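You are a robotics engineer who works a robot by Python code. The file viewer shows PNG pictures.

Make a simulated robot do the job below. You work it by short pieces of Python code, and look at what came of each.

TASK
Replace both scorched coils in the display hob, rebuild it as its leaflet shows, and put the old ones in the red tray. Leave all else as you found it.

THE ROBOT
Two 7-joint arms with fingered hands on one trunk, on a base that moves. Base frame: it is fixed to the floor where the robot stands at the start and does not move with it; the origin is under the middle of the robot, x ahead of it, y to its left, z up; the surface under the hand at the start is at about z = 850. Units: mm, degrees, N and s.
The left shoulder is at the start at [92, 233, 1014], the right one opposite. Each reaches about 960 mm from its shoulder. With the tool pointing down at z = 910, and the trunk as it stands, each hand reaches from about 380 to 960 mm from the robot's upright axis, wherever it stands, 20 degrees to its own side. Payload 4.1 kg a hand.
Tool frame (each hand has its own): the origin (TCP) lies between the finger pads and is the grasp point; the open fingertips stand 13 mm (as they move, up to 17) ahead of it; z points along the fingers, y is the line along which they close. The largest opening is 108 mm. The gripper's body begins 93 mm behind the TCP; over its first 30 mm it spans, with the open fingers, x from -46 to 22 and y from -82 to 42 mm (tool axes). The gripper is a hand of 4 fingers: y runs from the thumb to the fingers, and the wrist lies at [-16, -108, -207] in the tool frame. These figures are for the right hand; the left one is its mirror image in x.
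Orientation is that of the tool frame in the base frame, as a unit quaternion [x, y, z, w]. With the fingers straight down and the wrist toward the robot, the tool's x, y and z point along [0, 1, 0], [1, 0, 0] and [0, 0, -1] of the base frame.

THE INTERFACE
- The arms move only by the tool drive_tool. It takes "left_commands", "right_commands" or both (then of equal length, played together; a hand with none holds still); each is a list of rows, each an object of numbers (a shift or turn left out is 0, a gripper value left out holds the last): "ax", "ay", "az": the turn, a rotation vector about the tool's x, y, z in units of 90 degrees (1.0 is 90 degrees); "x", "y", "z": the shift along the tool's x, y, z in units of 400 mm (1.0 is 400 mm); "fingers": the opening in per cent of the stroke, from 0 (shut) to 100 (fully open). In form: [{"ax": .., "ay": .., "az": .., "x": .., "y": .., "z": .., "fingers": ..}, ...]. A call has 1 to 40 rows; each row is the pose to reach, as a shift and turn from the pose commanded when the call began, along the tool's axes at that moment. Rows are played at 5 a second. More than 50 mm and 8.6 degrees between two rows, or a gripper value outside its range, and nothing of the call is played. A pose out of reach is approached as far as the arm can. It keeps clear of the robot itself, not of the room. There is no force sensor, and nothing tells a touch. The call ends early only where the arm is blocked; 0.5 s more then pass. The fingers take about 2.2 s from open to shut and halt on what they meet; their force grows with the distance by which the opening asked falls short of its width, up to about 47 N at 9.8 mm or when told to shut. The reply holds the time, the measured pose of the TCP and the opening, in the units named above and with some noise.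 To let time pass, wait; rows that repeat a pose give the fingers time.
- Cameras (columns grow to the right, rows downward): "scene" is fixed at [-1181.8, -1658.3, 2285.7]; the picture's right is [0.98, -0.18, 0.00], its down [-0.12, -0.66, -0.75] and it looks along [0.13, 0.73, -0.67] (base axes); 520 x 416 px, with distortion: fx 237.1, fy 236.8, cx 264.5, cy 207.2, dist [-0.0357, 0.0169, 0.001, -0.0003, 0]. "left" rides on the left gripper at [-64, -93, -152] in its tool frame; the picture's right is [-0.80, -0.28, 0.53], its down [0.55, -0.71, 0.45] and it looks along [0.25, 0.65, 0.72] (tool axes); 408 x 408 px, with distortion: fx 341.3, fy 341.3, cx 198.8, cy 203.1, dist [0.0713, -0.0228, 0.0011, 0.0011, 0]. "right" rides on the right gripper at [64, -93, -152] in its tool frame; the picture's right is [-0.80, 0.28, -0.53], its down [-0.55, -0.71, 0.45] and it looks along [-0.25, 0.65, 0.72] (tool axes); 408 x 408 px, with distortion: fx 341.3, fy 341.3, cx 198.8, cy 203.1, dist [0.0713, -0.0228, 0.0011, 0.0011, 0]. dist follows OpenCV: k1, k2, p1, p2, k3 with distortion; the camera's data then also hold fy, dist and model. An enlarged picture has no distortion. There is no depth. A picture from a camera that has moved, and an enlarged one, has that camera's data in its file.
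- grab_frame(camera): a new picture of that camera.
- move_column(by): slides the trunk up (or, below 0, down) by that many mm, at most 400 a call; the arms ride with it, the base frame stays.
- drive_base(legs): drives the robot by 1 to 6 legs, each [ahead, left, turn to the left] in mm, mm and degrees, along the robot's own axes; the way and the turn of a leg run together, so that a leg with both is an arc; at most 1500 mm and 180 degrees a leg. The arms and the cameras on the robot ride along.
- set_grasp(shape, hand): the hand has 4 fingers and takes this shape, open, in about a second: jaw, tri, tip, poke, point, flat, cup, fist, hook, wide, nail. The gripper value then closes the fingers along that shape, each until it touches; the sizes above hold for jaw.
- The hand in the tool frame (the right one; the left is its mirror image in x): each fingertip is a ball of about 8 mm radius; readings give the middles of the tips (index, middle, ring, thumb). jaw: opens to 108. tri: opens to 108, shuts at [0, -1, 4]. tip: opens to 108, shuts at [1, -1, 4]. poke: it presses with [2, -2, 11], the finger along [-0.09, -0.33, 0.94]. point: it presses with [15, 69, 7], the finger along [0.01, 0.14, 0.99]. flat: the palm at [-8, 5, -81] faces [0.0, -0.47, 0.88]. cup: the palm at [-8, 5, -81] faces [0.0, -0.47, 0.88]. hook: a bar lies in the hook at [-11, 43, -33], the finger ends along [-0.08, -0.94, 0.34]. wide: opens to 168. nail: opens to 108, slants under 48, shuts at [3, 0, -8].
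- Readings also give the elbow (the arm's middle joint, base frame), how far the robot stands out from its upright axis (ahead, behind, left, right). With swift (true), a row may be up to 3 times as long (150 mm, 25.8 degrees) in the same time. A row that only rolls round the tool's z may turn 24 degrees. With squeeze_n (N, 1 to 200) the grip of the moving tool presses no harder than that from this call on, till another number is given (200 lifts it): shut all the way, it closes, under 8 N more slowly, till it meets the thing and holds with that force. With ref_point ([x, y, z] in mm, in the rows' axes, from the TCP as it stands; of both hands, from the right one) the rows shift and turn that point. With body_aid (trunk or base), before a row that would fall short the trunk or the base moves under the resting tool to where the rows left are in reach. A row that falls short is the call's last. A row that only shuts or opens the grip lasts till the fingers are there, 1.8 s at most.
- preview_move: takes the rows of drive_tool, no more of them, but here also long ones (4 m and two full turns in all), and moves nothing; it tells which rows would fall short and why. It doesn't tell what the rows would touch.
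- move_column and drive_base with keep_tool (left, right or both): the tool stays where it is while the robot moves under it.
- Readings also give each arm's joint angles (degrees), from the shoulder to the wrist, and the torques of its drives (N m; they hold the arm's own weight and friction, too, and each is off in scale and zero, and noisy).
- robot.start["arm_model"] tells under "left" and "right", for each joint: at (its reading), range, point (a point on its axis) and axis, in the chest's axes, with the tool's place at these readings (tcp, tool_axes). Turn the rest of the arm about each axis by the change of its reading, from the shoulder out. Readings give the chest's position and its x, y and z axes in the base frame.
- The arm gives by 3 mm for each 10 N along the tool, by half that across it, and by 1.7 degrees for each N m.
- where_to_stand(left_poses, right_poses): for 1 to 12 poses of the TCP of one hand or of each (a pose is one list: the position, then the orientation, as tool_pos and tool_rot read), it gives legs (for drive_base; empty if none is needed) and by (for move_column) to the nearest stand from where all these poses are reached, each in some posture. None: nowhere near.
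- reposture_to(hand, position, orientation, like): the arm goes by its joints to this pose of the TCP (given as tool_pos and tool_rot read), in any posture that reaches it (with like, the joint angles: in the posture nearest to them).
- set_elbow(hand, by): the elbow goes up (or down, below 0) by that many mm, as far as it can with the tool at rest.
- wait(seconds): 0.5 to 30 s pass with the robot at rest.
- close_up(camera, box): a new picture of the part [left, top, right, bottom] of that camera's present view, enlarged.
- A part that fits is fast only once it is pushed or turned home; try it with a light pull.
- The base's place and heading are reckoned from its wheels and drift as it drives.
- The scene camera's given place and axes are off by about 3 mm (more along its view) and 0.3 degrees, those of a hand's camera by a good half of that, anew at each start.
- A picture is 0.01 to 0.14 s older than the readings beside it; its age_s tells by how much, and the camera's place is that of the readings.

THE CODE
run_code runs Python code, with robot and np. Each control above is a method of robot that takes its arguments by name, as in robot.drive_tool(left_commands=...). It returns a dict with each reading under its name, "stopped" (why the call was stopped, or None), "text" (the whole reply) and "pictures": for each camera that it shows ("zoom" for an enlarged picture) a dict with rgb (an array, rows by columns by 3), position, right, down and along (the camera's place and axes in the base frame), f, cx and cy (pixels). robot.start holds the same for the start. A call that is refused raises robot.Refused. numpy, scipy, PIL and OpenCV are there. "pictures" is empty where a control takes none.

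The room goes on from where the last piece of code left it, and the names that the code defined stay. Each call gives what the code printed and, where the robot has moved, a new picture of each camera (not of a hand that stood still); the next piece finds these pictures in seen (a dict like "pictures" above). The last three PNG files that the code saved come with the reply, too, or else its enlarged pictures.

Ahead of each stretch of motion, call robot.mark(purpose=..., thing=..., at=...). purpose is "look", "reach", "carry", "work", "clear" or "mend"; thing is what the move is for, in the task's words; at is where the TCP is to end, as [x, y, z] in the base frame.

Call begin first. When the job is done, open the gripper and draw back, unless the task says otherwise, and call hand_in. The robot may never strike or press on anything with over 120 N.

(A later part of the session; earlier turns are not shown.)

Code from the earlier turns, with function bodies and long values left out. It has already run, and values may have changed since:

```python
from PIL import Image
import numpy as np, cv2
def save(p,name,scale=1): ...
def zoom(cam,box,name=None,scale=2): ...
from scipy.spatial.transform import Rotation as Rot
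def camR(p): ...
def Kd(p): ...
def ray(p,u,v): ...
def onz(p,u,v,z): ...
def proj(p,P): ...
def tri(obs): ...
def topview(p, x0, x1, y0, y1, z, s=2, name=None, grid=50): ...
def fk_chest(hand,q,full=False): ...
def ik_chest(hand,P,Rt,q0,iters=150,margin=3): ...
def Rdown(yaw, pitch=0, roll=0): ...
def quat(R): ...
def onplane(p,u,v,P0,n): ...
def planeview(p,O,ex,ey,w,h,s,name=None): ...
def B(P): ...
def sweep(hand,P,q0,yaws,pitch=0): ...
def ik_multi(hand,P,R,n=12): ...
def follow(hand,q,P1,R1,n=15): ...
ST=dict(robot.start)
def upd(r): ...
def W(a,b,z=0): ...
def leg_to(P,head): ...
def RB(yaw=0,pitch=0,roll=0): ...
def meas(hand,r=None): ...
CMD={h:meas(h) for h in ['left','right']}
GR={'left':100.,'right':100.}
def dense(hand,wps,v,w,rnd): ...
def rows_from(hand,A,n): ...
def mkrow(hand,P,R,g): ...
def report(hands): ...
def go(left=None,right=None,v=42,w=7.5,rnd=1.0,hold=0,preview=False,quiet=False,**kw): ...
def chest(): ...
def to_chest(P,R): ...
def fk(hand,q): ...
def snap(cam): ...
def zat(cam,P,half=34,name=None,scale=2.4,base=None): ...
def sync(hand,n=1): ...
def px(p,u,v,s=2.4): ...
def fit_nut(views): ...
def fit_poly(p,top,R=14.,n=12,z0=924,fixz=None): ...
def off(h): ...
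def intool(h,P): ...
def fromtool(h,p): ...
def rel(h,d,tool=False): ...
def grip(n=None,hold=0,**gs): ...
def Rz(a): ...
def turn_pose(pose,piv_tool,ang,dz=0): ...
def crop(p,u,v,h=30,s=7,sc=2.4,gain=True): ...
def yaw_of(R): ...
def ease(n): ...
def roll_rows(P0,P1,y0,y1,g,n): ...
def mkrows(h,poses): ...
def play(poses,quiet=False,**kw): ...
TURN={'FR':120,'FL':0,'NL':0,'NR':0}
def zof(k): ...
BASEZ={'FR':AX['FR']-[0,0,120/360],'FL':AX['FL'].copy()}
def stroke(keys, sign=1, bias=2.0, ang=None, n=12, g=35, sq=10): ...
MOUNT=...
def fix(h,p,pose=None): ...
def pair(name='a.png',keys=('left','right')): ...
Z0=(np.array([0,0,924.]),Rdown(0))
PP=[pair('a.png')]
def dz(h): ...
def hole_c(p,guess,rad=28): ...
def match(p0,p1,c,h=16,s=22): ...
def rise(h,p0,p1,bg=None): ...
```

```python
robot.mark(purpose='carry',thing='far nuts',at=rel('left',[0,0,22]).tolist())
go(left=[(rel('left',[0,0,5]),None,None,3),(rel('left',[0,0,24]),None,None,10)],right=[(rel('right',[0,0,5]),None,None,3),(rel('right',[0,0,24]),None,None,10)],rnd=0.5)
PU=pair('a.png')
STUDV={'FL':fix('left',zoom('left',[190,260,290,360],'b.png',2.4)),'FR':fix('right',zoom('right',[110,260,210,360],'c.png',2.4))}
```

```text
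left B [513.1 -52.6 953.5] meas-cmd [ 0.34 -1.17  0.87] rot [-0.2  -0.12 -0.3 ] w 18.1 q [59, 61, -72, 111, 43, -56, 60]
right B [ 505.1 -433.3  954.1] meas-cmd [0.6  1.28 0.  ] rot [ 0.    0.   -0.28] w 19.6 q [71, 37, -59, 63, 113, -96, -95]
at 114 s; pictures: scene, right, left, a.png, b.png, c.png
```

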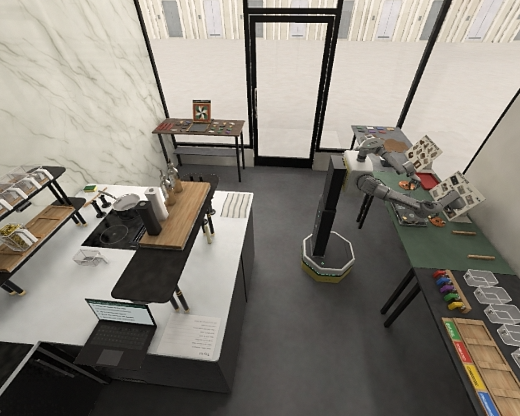

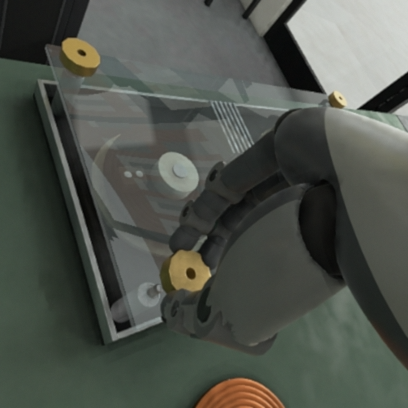

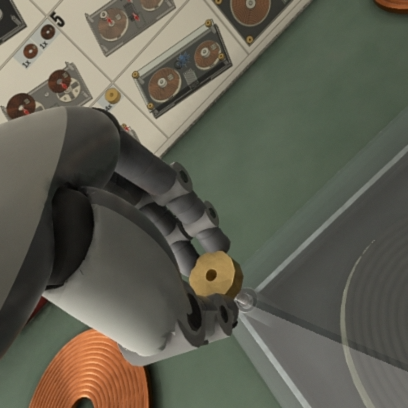

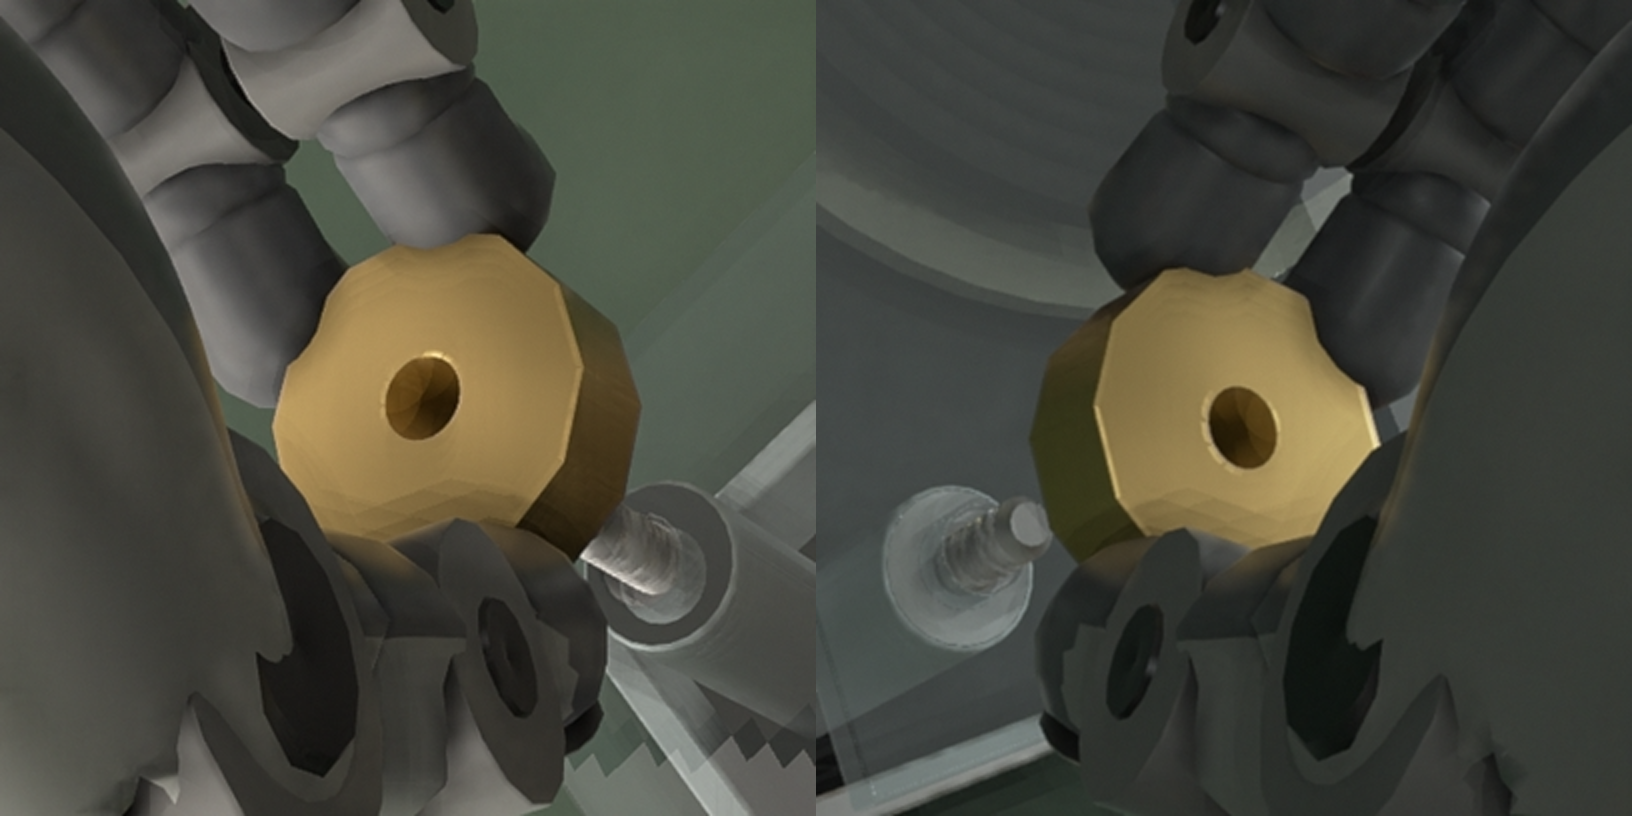

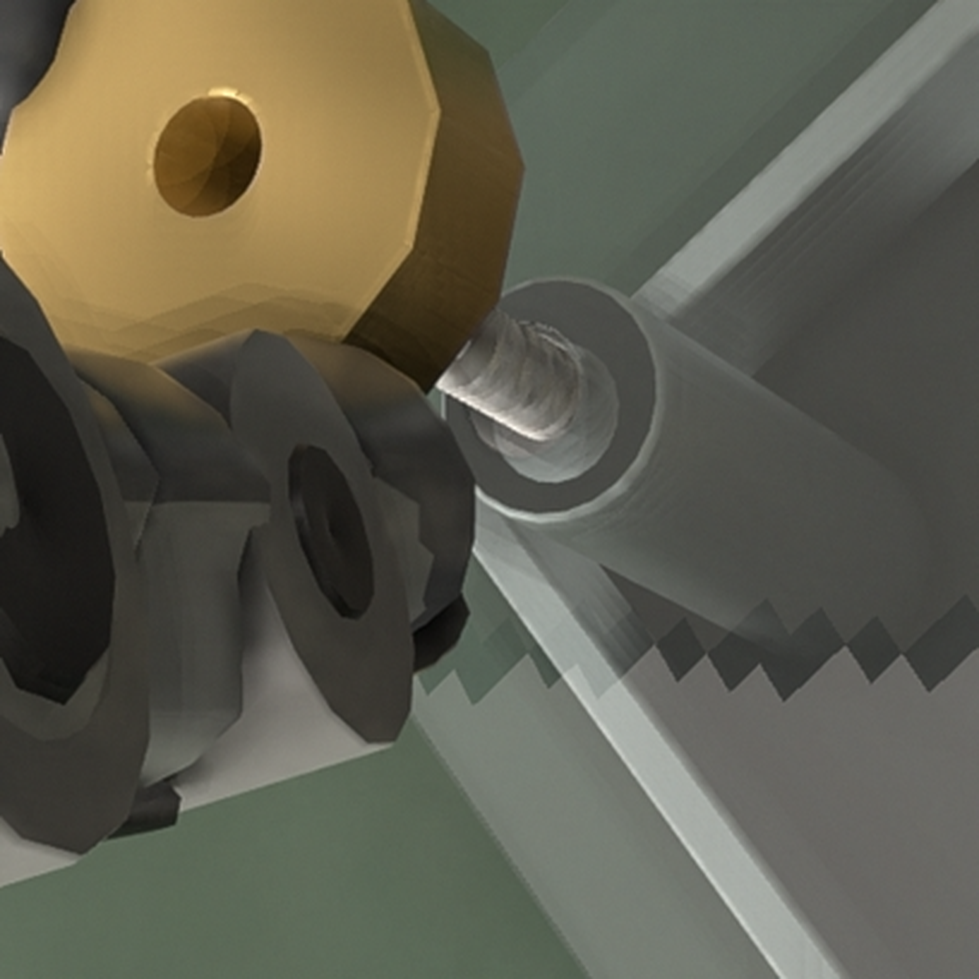

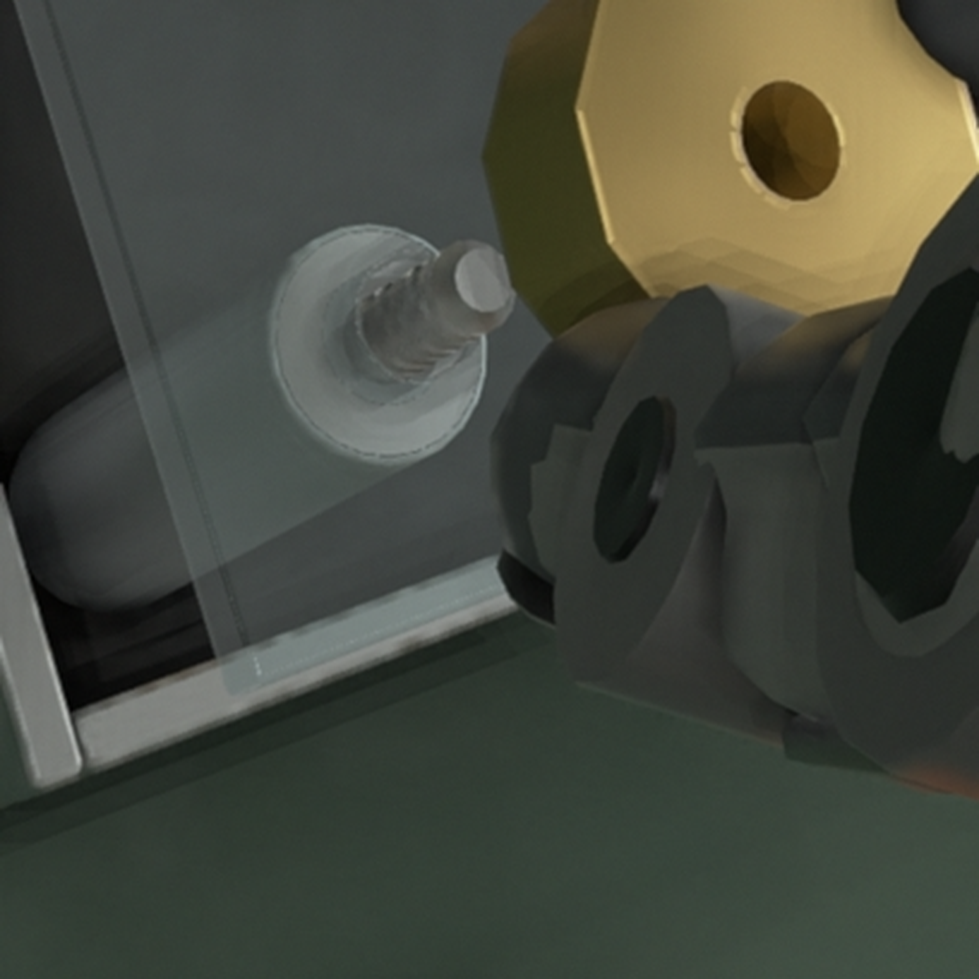

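```python
def mk(h,wps,n=None,v=42,w=7.5,rnd=1.0):
    A,T=dense(h,wps,v,w,rnd); n=n or max(1,int(np.ceil(T-1e-6))); return rows_from(h,A,n)[1]
def go(left=None,right=None,v=42,w=7.5,rnd=1.0,hold=0,preview=False,quiet=False,**kw):
    D={h:dense(h,wp,v,w,rnd) for h,wp in (('left',left),('right',right)) if wp}
    n=max(1,int(np.ceil(max(d[1] for d in D.values())-1e-6)))
    PS={h:rows_from(h,D[h][0],n)[1] for h in D}
    if preview:
        idx=sorted(set(np.linspace(0,n-1,min(n,40)).round().astype(int)))
        r=robot.preview_move(**{h+'_commands':mkrows(h,[PS[h][i] for i in idx]) for h in PS}); print(n,'rows;',r['text'].split('\n')[0] if 'every row' in r['text'] else r['text']); return 'every row' in r['text']
    return play({h:PS[h]+[PS[h][-1]]*hold for h in PS},quiet=quiet,**kw)
PARK={'FL':W(435,55,BASEZ['FL'][2]-60),'FR':W(435,-545,BASEZ['FR'][2]-60),'NL':W(350,55,BASEZ['FL'][2]-60),'NR':W(350,-545,BASEZ['FR'][2]-60)}
PYAW={'FL':-15,'FR':45,'NL':-30,'NR':45}
wl=[(np.r_[PARK['FL'][:2],955],RB(-15)),(PARK['FL']+[0,0,20],None),(PARK['FL']+[0,0,4],None,None,10)]
wr=[(np.r_[PARK['FR'][:2],955],RB(60)),(PARK['FR']+[0,0,20],RB(45)),(PARK['FR']+[0,0,4],None,None,10)]
assert go(left=wl,right=wr,preview=True)
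robot.mark(purpose='carry',thing='far nuts',at=PARK['FL'].tolist())
go(left=wl,right=wr)
def tq(): 
    for h in ['left','right']: print(h,ST[h+'_joint torques'])
tq(); P1=pair('a.png')
go(left=[(PARK['FL']-[0,0,1],None)],right=[(PARK['FR']-[0,0,1],None)],v=3,rnd=0); tq(); P2=pair('b.png')
```

```text
16 rows; every row is in reach
left B [432.   56.7 867. ] meas-cmd [-2.51  2.35  1.7 ] rot [-0.2  -0.12 -0.3 ] w 19.3 q [41, 72, -71, 115, 31, -42, 61]
right B [ 434.9 -546.2  867.5] meas-cmd [-0.41 -1.14  0.23] rot [ 0.04 -0.16 -0.05] w 18.5 q [42, 68, -64, 112, 62, -37, 12]
left [13.06, 8.73, 9.06, 3.05, -0.74, 0.73, -0.01]
right [15.46, 11.76, 9.09, 1.28, -1.19, 0.75, 0.01]
left B [433.9  55.2 863.5] meas-cmd [-1.01  0.45  3.2 ] rot [-0.24 -0.27 -0.2 ] w 19.6 q [41, 72, -72, 114, 30, -41, 62]
right B [ 433.5 -543.7  864. ] meas-cmd [-1.11  1.66  1.73] rot [-0.01 -0.26 -0.05] w 20.0 q [42, 68, -64, 111, 61, -37, 12]
left [11.87, 8.83, 7.12, 2.92, -0.48, 0.66, -0.03]
right [14.84, 12.55, 7.27, 1.33, -0.91, 0.28, 0.1]
at 118 s; pictures: scene, right, left, a.png, b.png
```

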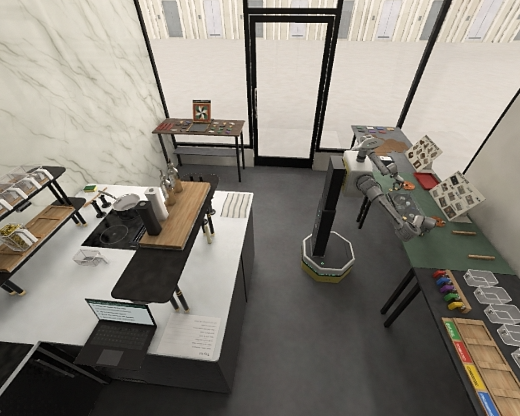

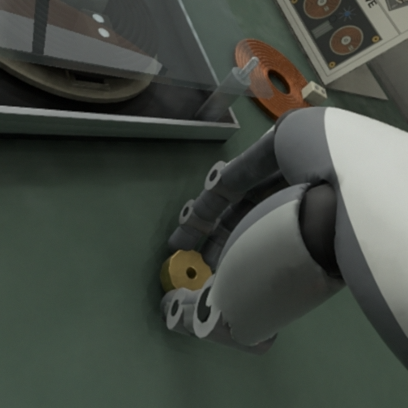

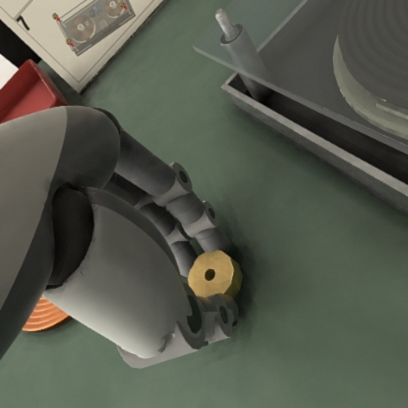

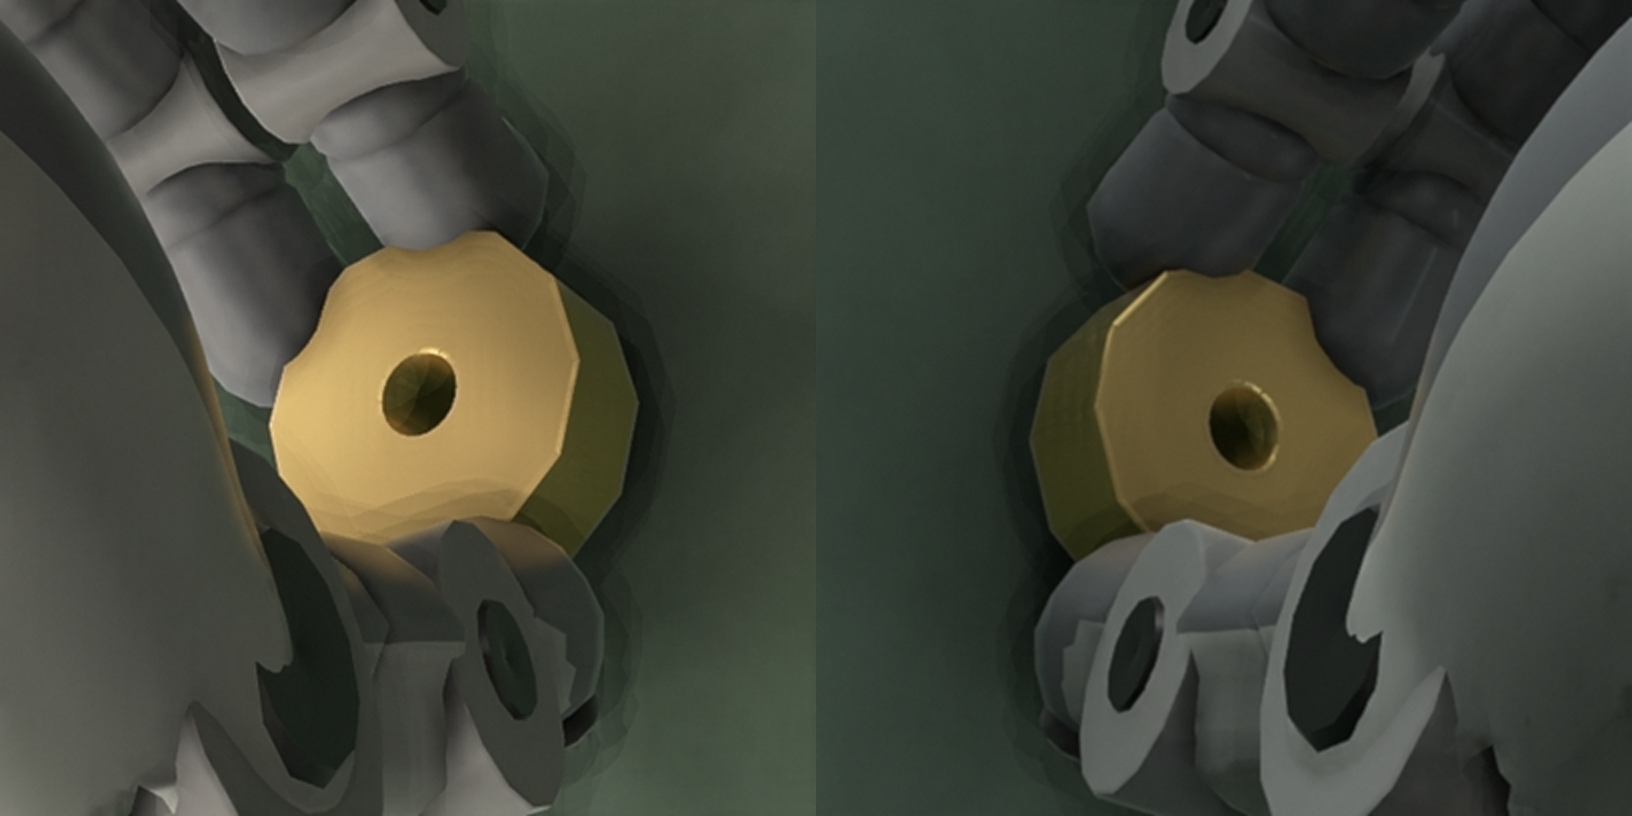

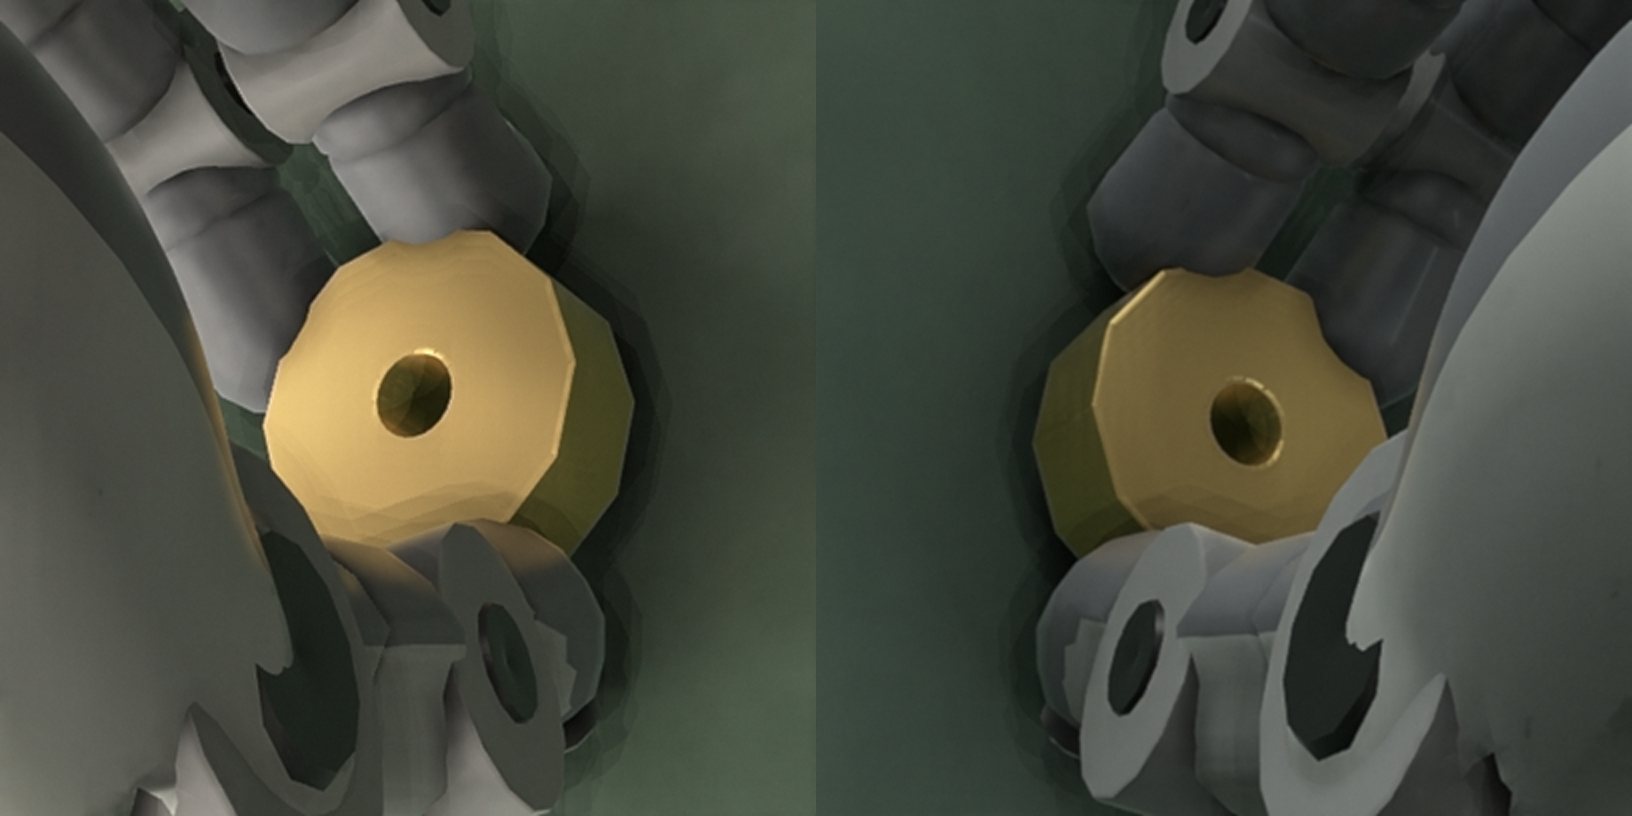

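```python
MOUNT0={h:dict(MOUNT[h]) for h in MOUNT}
for h,ctr,zt,cz in [('left',(0.4,0.6),1.2,3.0),('right',(-0.4,0.9),2.0,-0.7)]:
    cs=np.mean([hole_c(P[h],(204,202))[0] for P in PP[:6]],0)
    p=fix(h,PP[0][h],Z0); X=onz(p,*cs,924-(zt-cz)); raw=Z0[1].T@(X-Z0[0])
    c=np.array([ctr[0],ctr[1],zt])-raw; print(h,cs,c)
    MOUNT[h]['position']=MOUNT0[h]['position']+c
robot.mark(purpose='clear',thing='far nuts',at=rel('left',[0,0,1.5]).tolist())
play({h:[(rel(h,[0,0,1.5]),CMD[h][1],36)]*3 for h in ('left','right')})
PK={'FL':pair('a.png')}; PK['FR']=PK['FL']
for h,k in (('left','FL'),('right','FR')):
    c,ax=hole_c(PK[k][h],(204,202)); print(k,c,ax,B(onz(PK[k][h],*c,863.3)),B(CMD[h][0]))
BASEZ['NL']=BASEZ['FL']+W(-184,3.7); BASEZ['NR']=BASEZ['FR']+W(-184,3.7)
YW={'left':(-150,30),'right':(-30,150)}
wl=[(rel('left',[0,0,30]),None,None,20),(rel('left',[0,0,100]),RB(-40)),(BASEZ['NL']+[0,0,45],RB(-100)),(BASEZ['NL']+[0,0,25],RB(-150))]
wr=[(rel('right',[0,0,30]),None,None,20),(rel('right',[0,0,100]),RB(35)),(BASEZ['NR']+[0,0,45],RB(0)),(BASEZ['NR']+[0,0,25],RB(-30))]
go(left=wl,right=wr,preview=True)
```

```text
left [200.41 198.77] [2.12 4.28 3.  ]
right [209.83 202.75] [-1.16 -0.66 -0.7 ]
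left B [434.4  54.7 864.7] meas-cmd [-0.71 -0.15  2.9 ] rot [-0.26 -0.02 -0.3 ] w 36.6 q [41, 72, -72, 114, 31, -41, 62]
right B [ 434.  -546.   865.1] meas-cmd [-1.21 -0.74  1.33] rot [ 0.04 -0.16 -0.05] w 37.4 q [42, 68, -64, 111, 61, -37, 12]
FL [203.71 195.9 ] (35.442970275878906, 42.72039031982422) [433.8  53.9 863.3] [435.   55.  861.8]
FR [212.41 210.59] (33.75098419189453, 39.65473175048828) [ 434.7 -546.2  863.3] [ 435.  -545.   863.8]
22 rows; every row is in reach
at 119 s; pictures: scene, right, left, a.png
```

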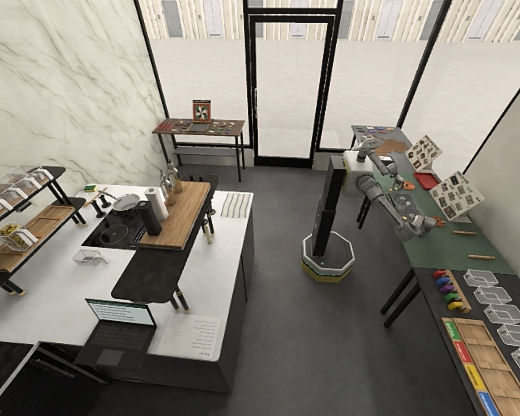

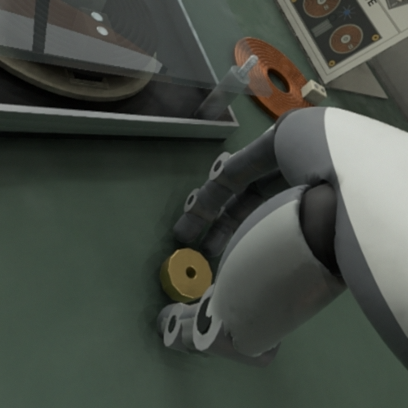

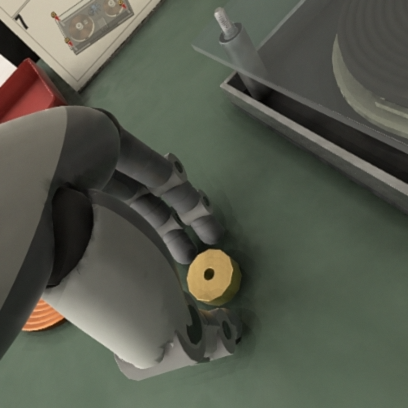

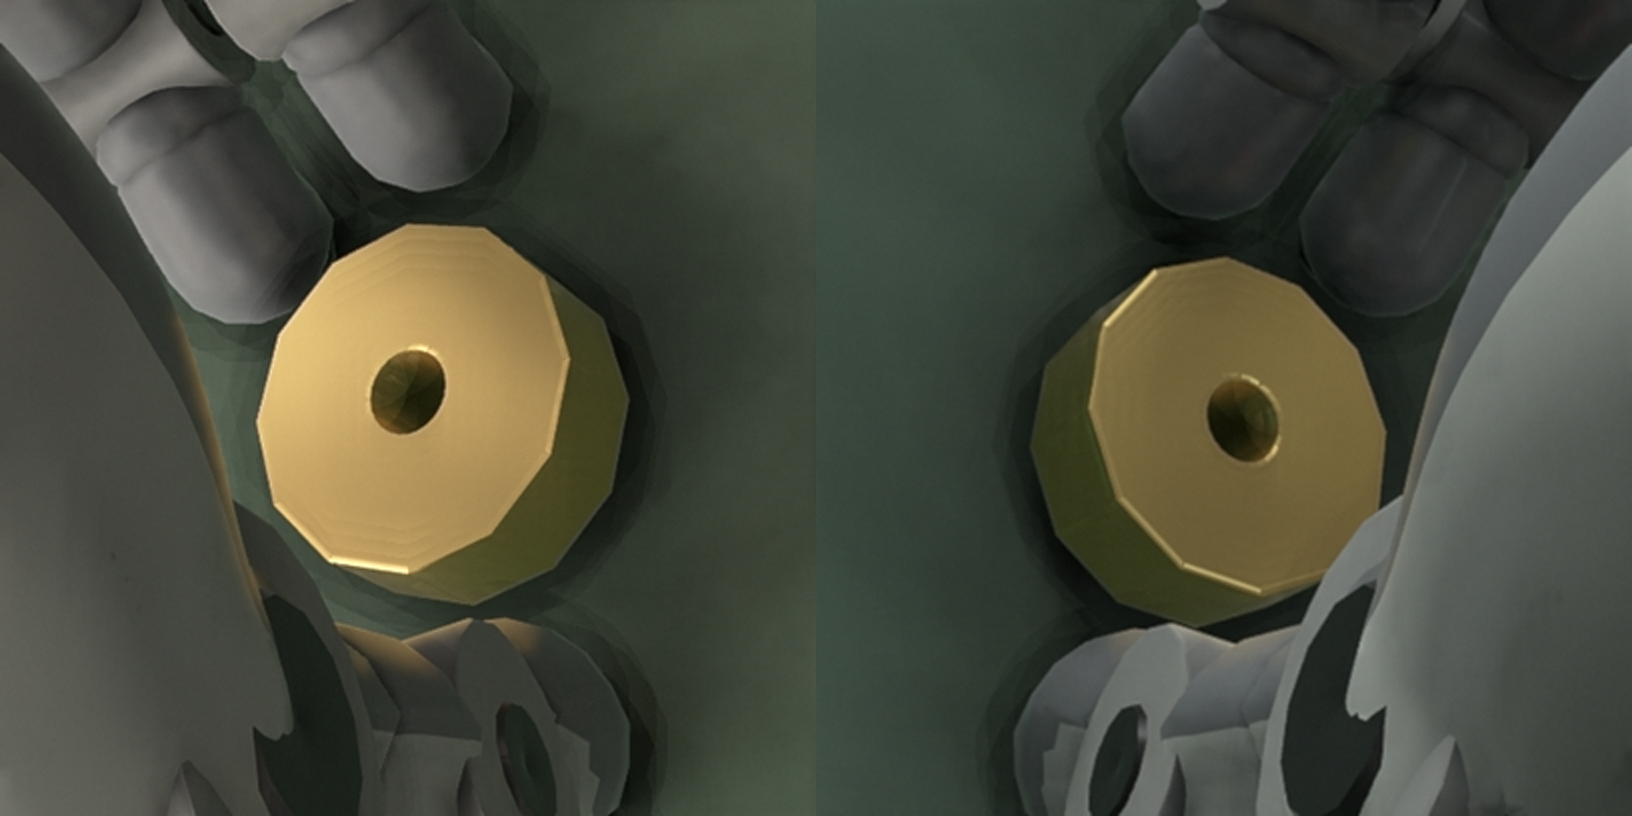

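```python
BI={'left':(np.array([-0.5,0.6,1.6]),[-0.2,-0.1,-0.05]),'right':(np.array([-0.6,-0.4,0.4]),[0.08,-0.05,-0.08])}
for h in BI:
    CMD[h]=(CMD[h][0]+BI[h][0],Rot.from_rotvec(np.radians(BI[h][1])).as_matrix()@CMD[h][1])
for D in (BASEZ,PARK):
    for k in D: D[k]=D[k]+BI['left' if k[1]=='L' else 'right'][0]
for h,k in (('left','FL'),('right','FR')):
    PK[k]=fix(h,PK[k][h]); c,ax=hole_c(PK[k],(204,202)); print(k,B(onz(PK[k],*c,863.3)),B(PARK[k]),B(BASEZ[k]))
wl=[(rel('left',[0,0,30]),None,None,20),(rel('left',[0,0,100]),RB(-40)),(BASEZ['NL']+[0,0,45],RB(-100)),(BASEZ['NL']+[0,0,22],RB(-150))]
wr=[(rel('right',[0,0,30]),None,None,20),(rel('right',[0,0,100]),RB(35)),(BASEZ['NR']+[0,0,45],RB(0)),(BASEZ['NR']+[0,0,22],RB(-30))]
robot.mark(purpose='reach',thing='near nuts',at=BASEZ['NL'].tolist())
go(left=wl,right=wr,w=8.2)
def look_nut(h,P,z,name=None,half=45):
    p=fix(h,zat(h,P,half,base=fix(h,snap(h)))); 
    g=proj(p,np.r_[P[:2],z])[0]; d=np.linalg.norm(p['position']-P); rad=p['f']*4.6/d
    c,ax=hole_c(p,g,rad=rad); X=onz(p,*c,z)
    im=cv2.resize(p['rgb'],None,fx=2,fy=2,interpolation=cv2.INTER_CUBIC); cv2.drawMarker(im,tuple(int(round(2*a+0.5)) for a in c),(0,255,0),0,14,1)
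    return X,p,im
Xl,pl_,il=look_nut('left',BASEZ['NL'],922.6); Xr,pr_,ir=look_nut('right',BASEZ['NR'],922.6)
Image.fromarray(np.hstack([il,ir])).save('a.png'); print(B(Xl),B(BASEZ['NL']),B(Xr),B(BASEZ['NR']))
```

```text
FL [434.2  54.7 863.3] [434.4  55.5 862.9] [511.8 -51.1 922.9]
FR [ 434.5 -546.7  863.3] [ 434.5 -545.5  863.7] [ 504.3 -435.2  923.7]
left B [328.5 -47.8 944.3] meas-cmd [ 0.53 -0.6  -0.6 ] rot [0.05 0.25 0.23] w 39.3 q [70, 61, -74, 108, 122, -82, -95]
right B [ 320.4 -432.4  945.5] meas-cmd [-0.12 -0.95 -0.17] rot [-0.15  0.06  0.24] w 40.2 q [51, 48, -74, 141, 29, -116, 121]
[327.4 -47.7 922.6] [327.8 -47.4 922.9] [ 319.8 -431.   922.6] [ 320.3 -431.5  923.7]
at 124 s; pictures: scene, right, left, a.png
```

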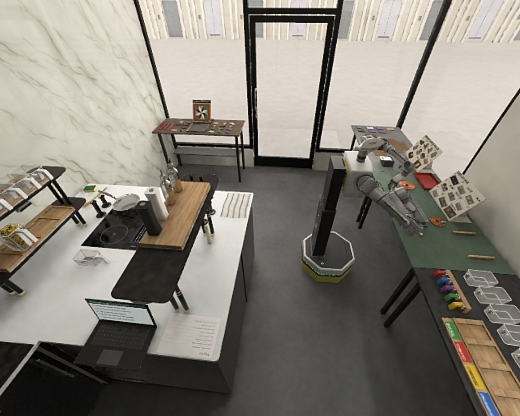

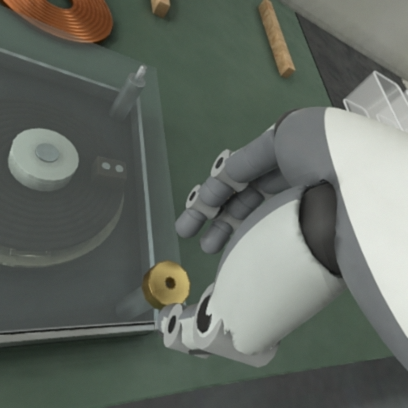

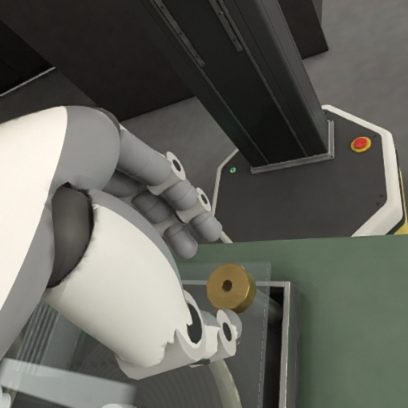

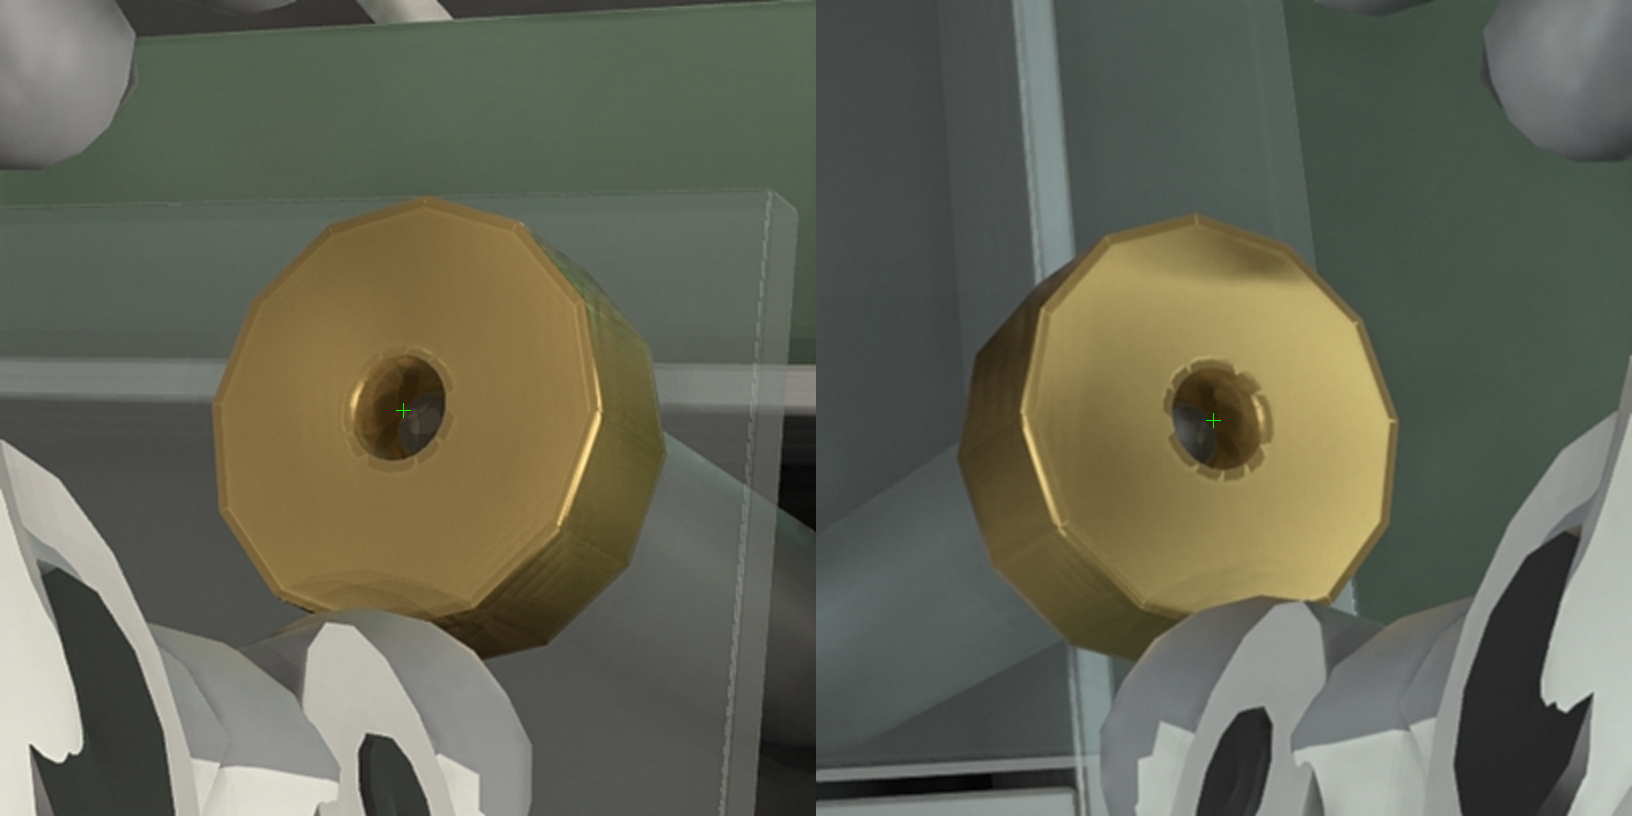

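```python
BASEZ['NL']=np.r_[(BASEZ['NL'][:2]+Xl[:2])/2,922.9]; BASEZ['NR']=np.r_[(BASEZ['NR'][:2]+Xr[:2])/2,923.3]
YW={'left':(-172,23),'right':(-23,172)}
robot.mark(purpose='reach',thing='near nuts',at=BASEZ['NL'].tolist())
go(left=[(BASEZ['NL'],RB(-172),35)],right=[(BASEZ['NR'],RB(-23),35)],v=8,rnd=0.5)
def turn(keys,sign=1,bias=0.5,ang=195,n=13,sq=10,quiet=False):
    P={h:CMD[h][0].copy() for h in keys}; y0={h:yaw_of(CMD[h][1]) for h in keys}
    if GR[list(keys)[0]]>0: upd(robot.drive_tool(**{h+'_commands':[mkrow(h,*CMD[h],0)] for h in keys},squeeze_n=sq))
    for h,k in keys.items(): GR[h]=0; TURN[k]+=sign*ang
    play({h:roll_rows(P[h],BASEZ[k]+zof(k)+[0,0,bias],y0[h],y0[h]+sign*ang,0,n) for h,k in keys.items()},quiet=quiet)
    if not quiet:
        for h,k in keys.items(): print(k,TURN[k],ST[h+'_fingertips'],ST[h+'_joint torques'])
def back(keys,to,g=35,n=10):
    P={h:BASEZ[k]+zof(k) for h,k in keys.items()}; cur={h:yaw_of(CMD[h][1]) for h in keys}
    play({h:[(P[h],RB(cur[h]),g)]*2 for h in keys},quiet=True)
    play({h:roll_rows(P[h],P[h],cur[h],to[h],g,n) for h in keys},quiet=True)
KN={'left':'NL','right':'NR'}
pair('a.png')
for h,k in KN.items(): print(robot.preview_move(**{h+'_commands':mkrows(h,roll_rows(BASEZ[k],BASEZ[k],*YW[h],35,13))})['text'].split('\n')[0])
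robot.mark(purpose='work',thing='unscrew the near nuts',at=BASEZ['NL'].tolist())
turn(KN)
PN=[pair('b.png')]
```

```text
left B [328.  -46.5 921.7] meas-cmd [ 0.56  0.9  -1.2 ] rot [ 0.08 -0.09  0.21] w 39.1 q [69, 56, -76, 106, 117, -91, -110]
right B [ 320.  -429.5  924. ] meas-cmd [0.35 1.72 0.7 ] rot [-0.36  0.21  0.42] w 39.5 q [50, 50, -78, 140, 23, -108, 115]
every row is in reach
every row is in reach
left B [328.1 -47.2 923.8] meas-cmd [ 0.56  0.2  -0.14] rot [-0.19  0.31 -0.02] w 16.9 q [37, 55, -65, 140, 19, -104, 103]
right B [ 320.3 -433.   923.7] meas-cmd [-0.25 -1.78 -0.64] rot [-0.22  0.13  0.11] w 21.2 q [81, 50, -90, 106, 123, -81, -109]
NL 195 [[-9.8, 15.2, 4.1], [9.2, 17.6, 5.3], [26.7, -5.4, -69.8], [1.3, -19.5, 3.2]] [10.48, 5.2, 6.11, 6.72, -0.64, 0.47, -0.07]
NR 195 [[9.7, 13.8, 4.1], [-9.3, 17.9, 2.0], [-27.4, -4.0, -71.1], [-0.9, -18.5, 3.4]] [22.11, 2.75, 9.34, -0.08, 0.62, 0.94, -0.19]
at 130 s; pictures: scene, right, left, a.png, b.png
```

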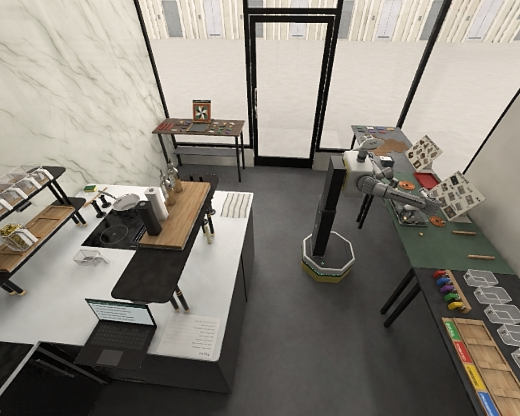

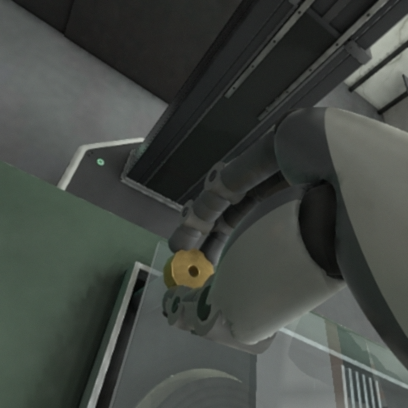

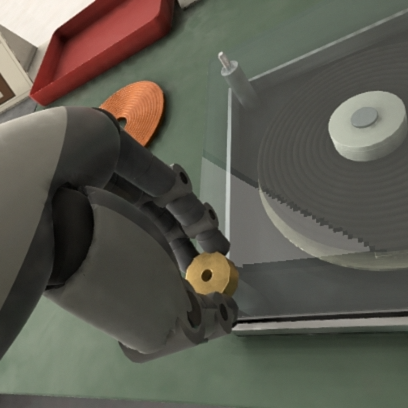

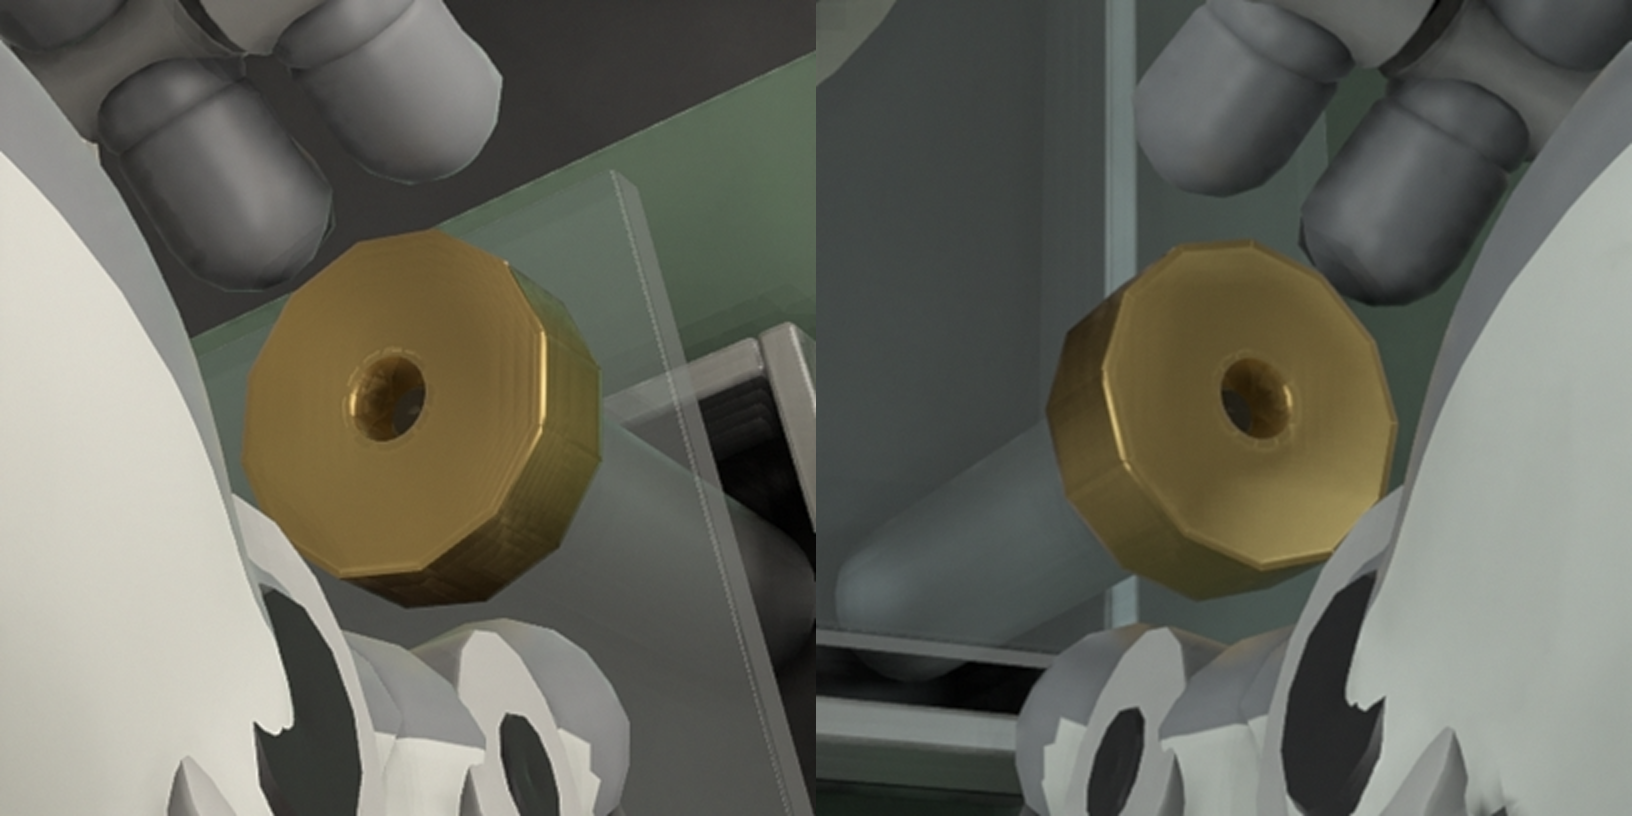

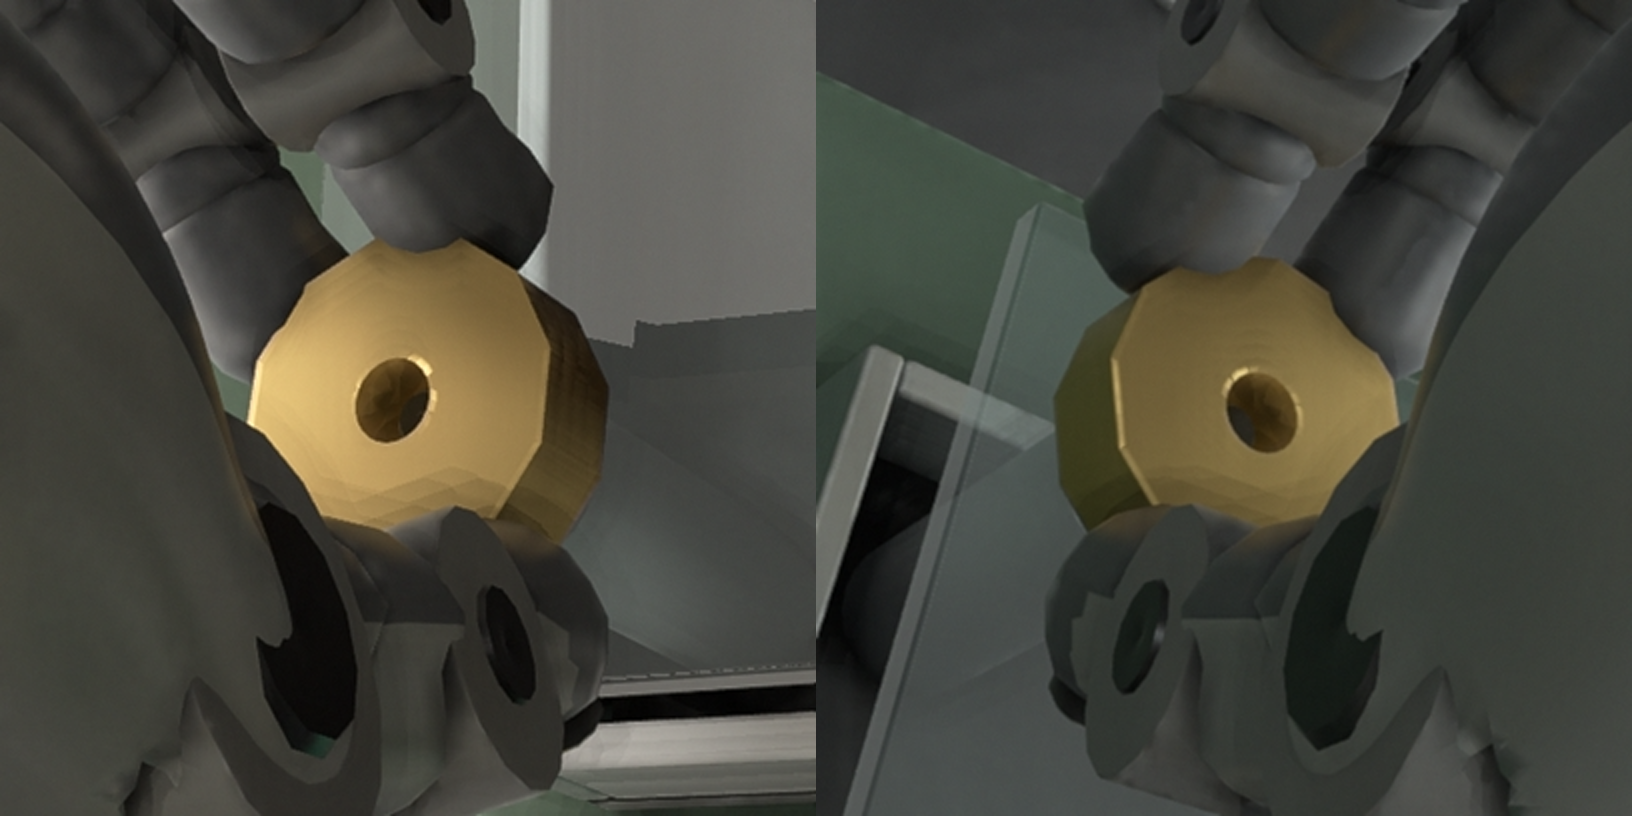

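```python
BASEZ['NR']=BASEZ['NR']+[0,0,0.5]
for i in range(3):
    back(KN,{h:YW[h][0] for h in KN}); turn(KN,quiet=i<2)
PN.append(pair('a.png'))
```

```text
left B [327.7 -46.4 926.2] meas-cmd [0.36 1.1  0.63] rot [-0.21 -0.42  0.3 ] w 19.0 q [40, 57, -69, 140, 20, -103, 107]
right B [ 321.3 -430.8  924.9] meas-cmd [ 1.25  0.12 -1.57] rot [-0.19  0.29  0.27] w 19.9 q [84, 50, -93, 105, 126, -79, -111]
NL 780 [[-10.2, 17.3, 3.8], [10.7, 15.6, 4.2], [26.8, -5.9, -71.0], [0.5, -19.4, 2.4]] [12.17, 7.67, 7.5, 4.51, -1.26, -1.31, -0.1]
NR 780 [[9.9, 17.4, 4.5], [-9.7, 14.9, 4.3], [-28.1, -5.3, -71.2], [-0.3, -18.9, 2.7]] [22.76, 7.64, 8.05, -1.93, -0.44, -0.9, 0.21]
at 160 s; pictures: scene, a.png
```

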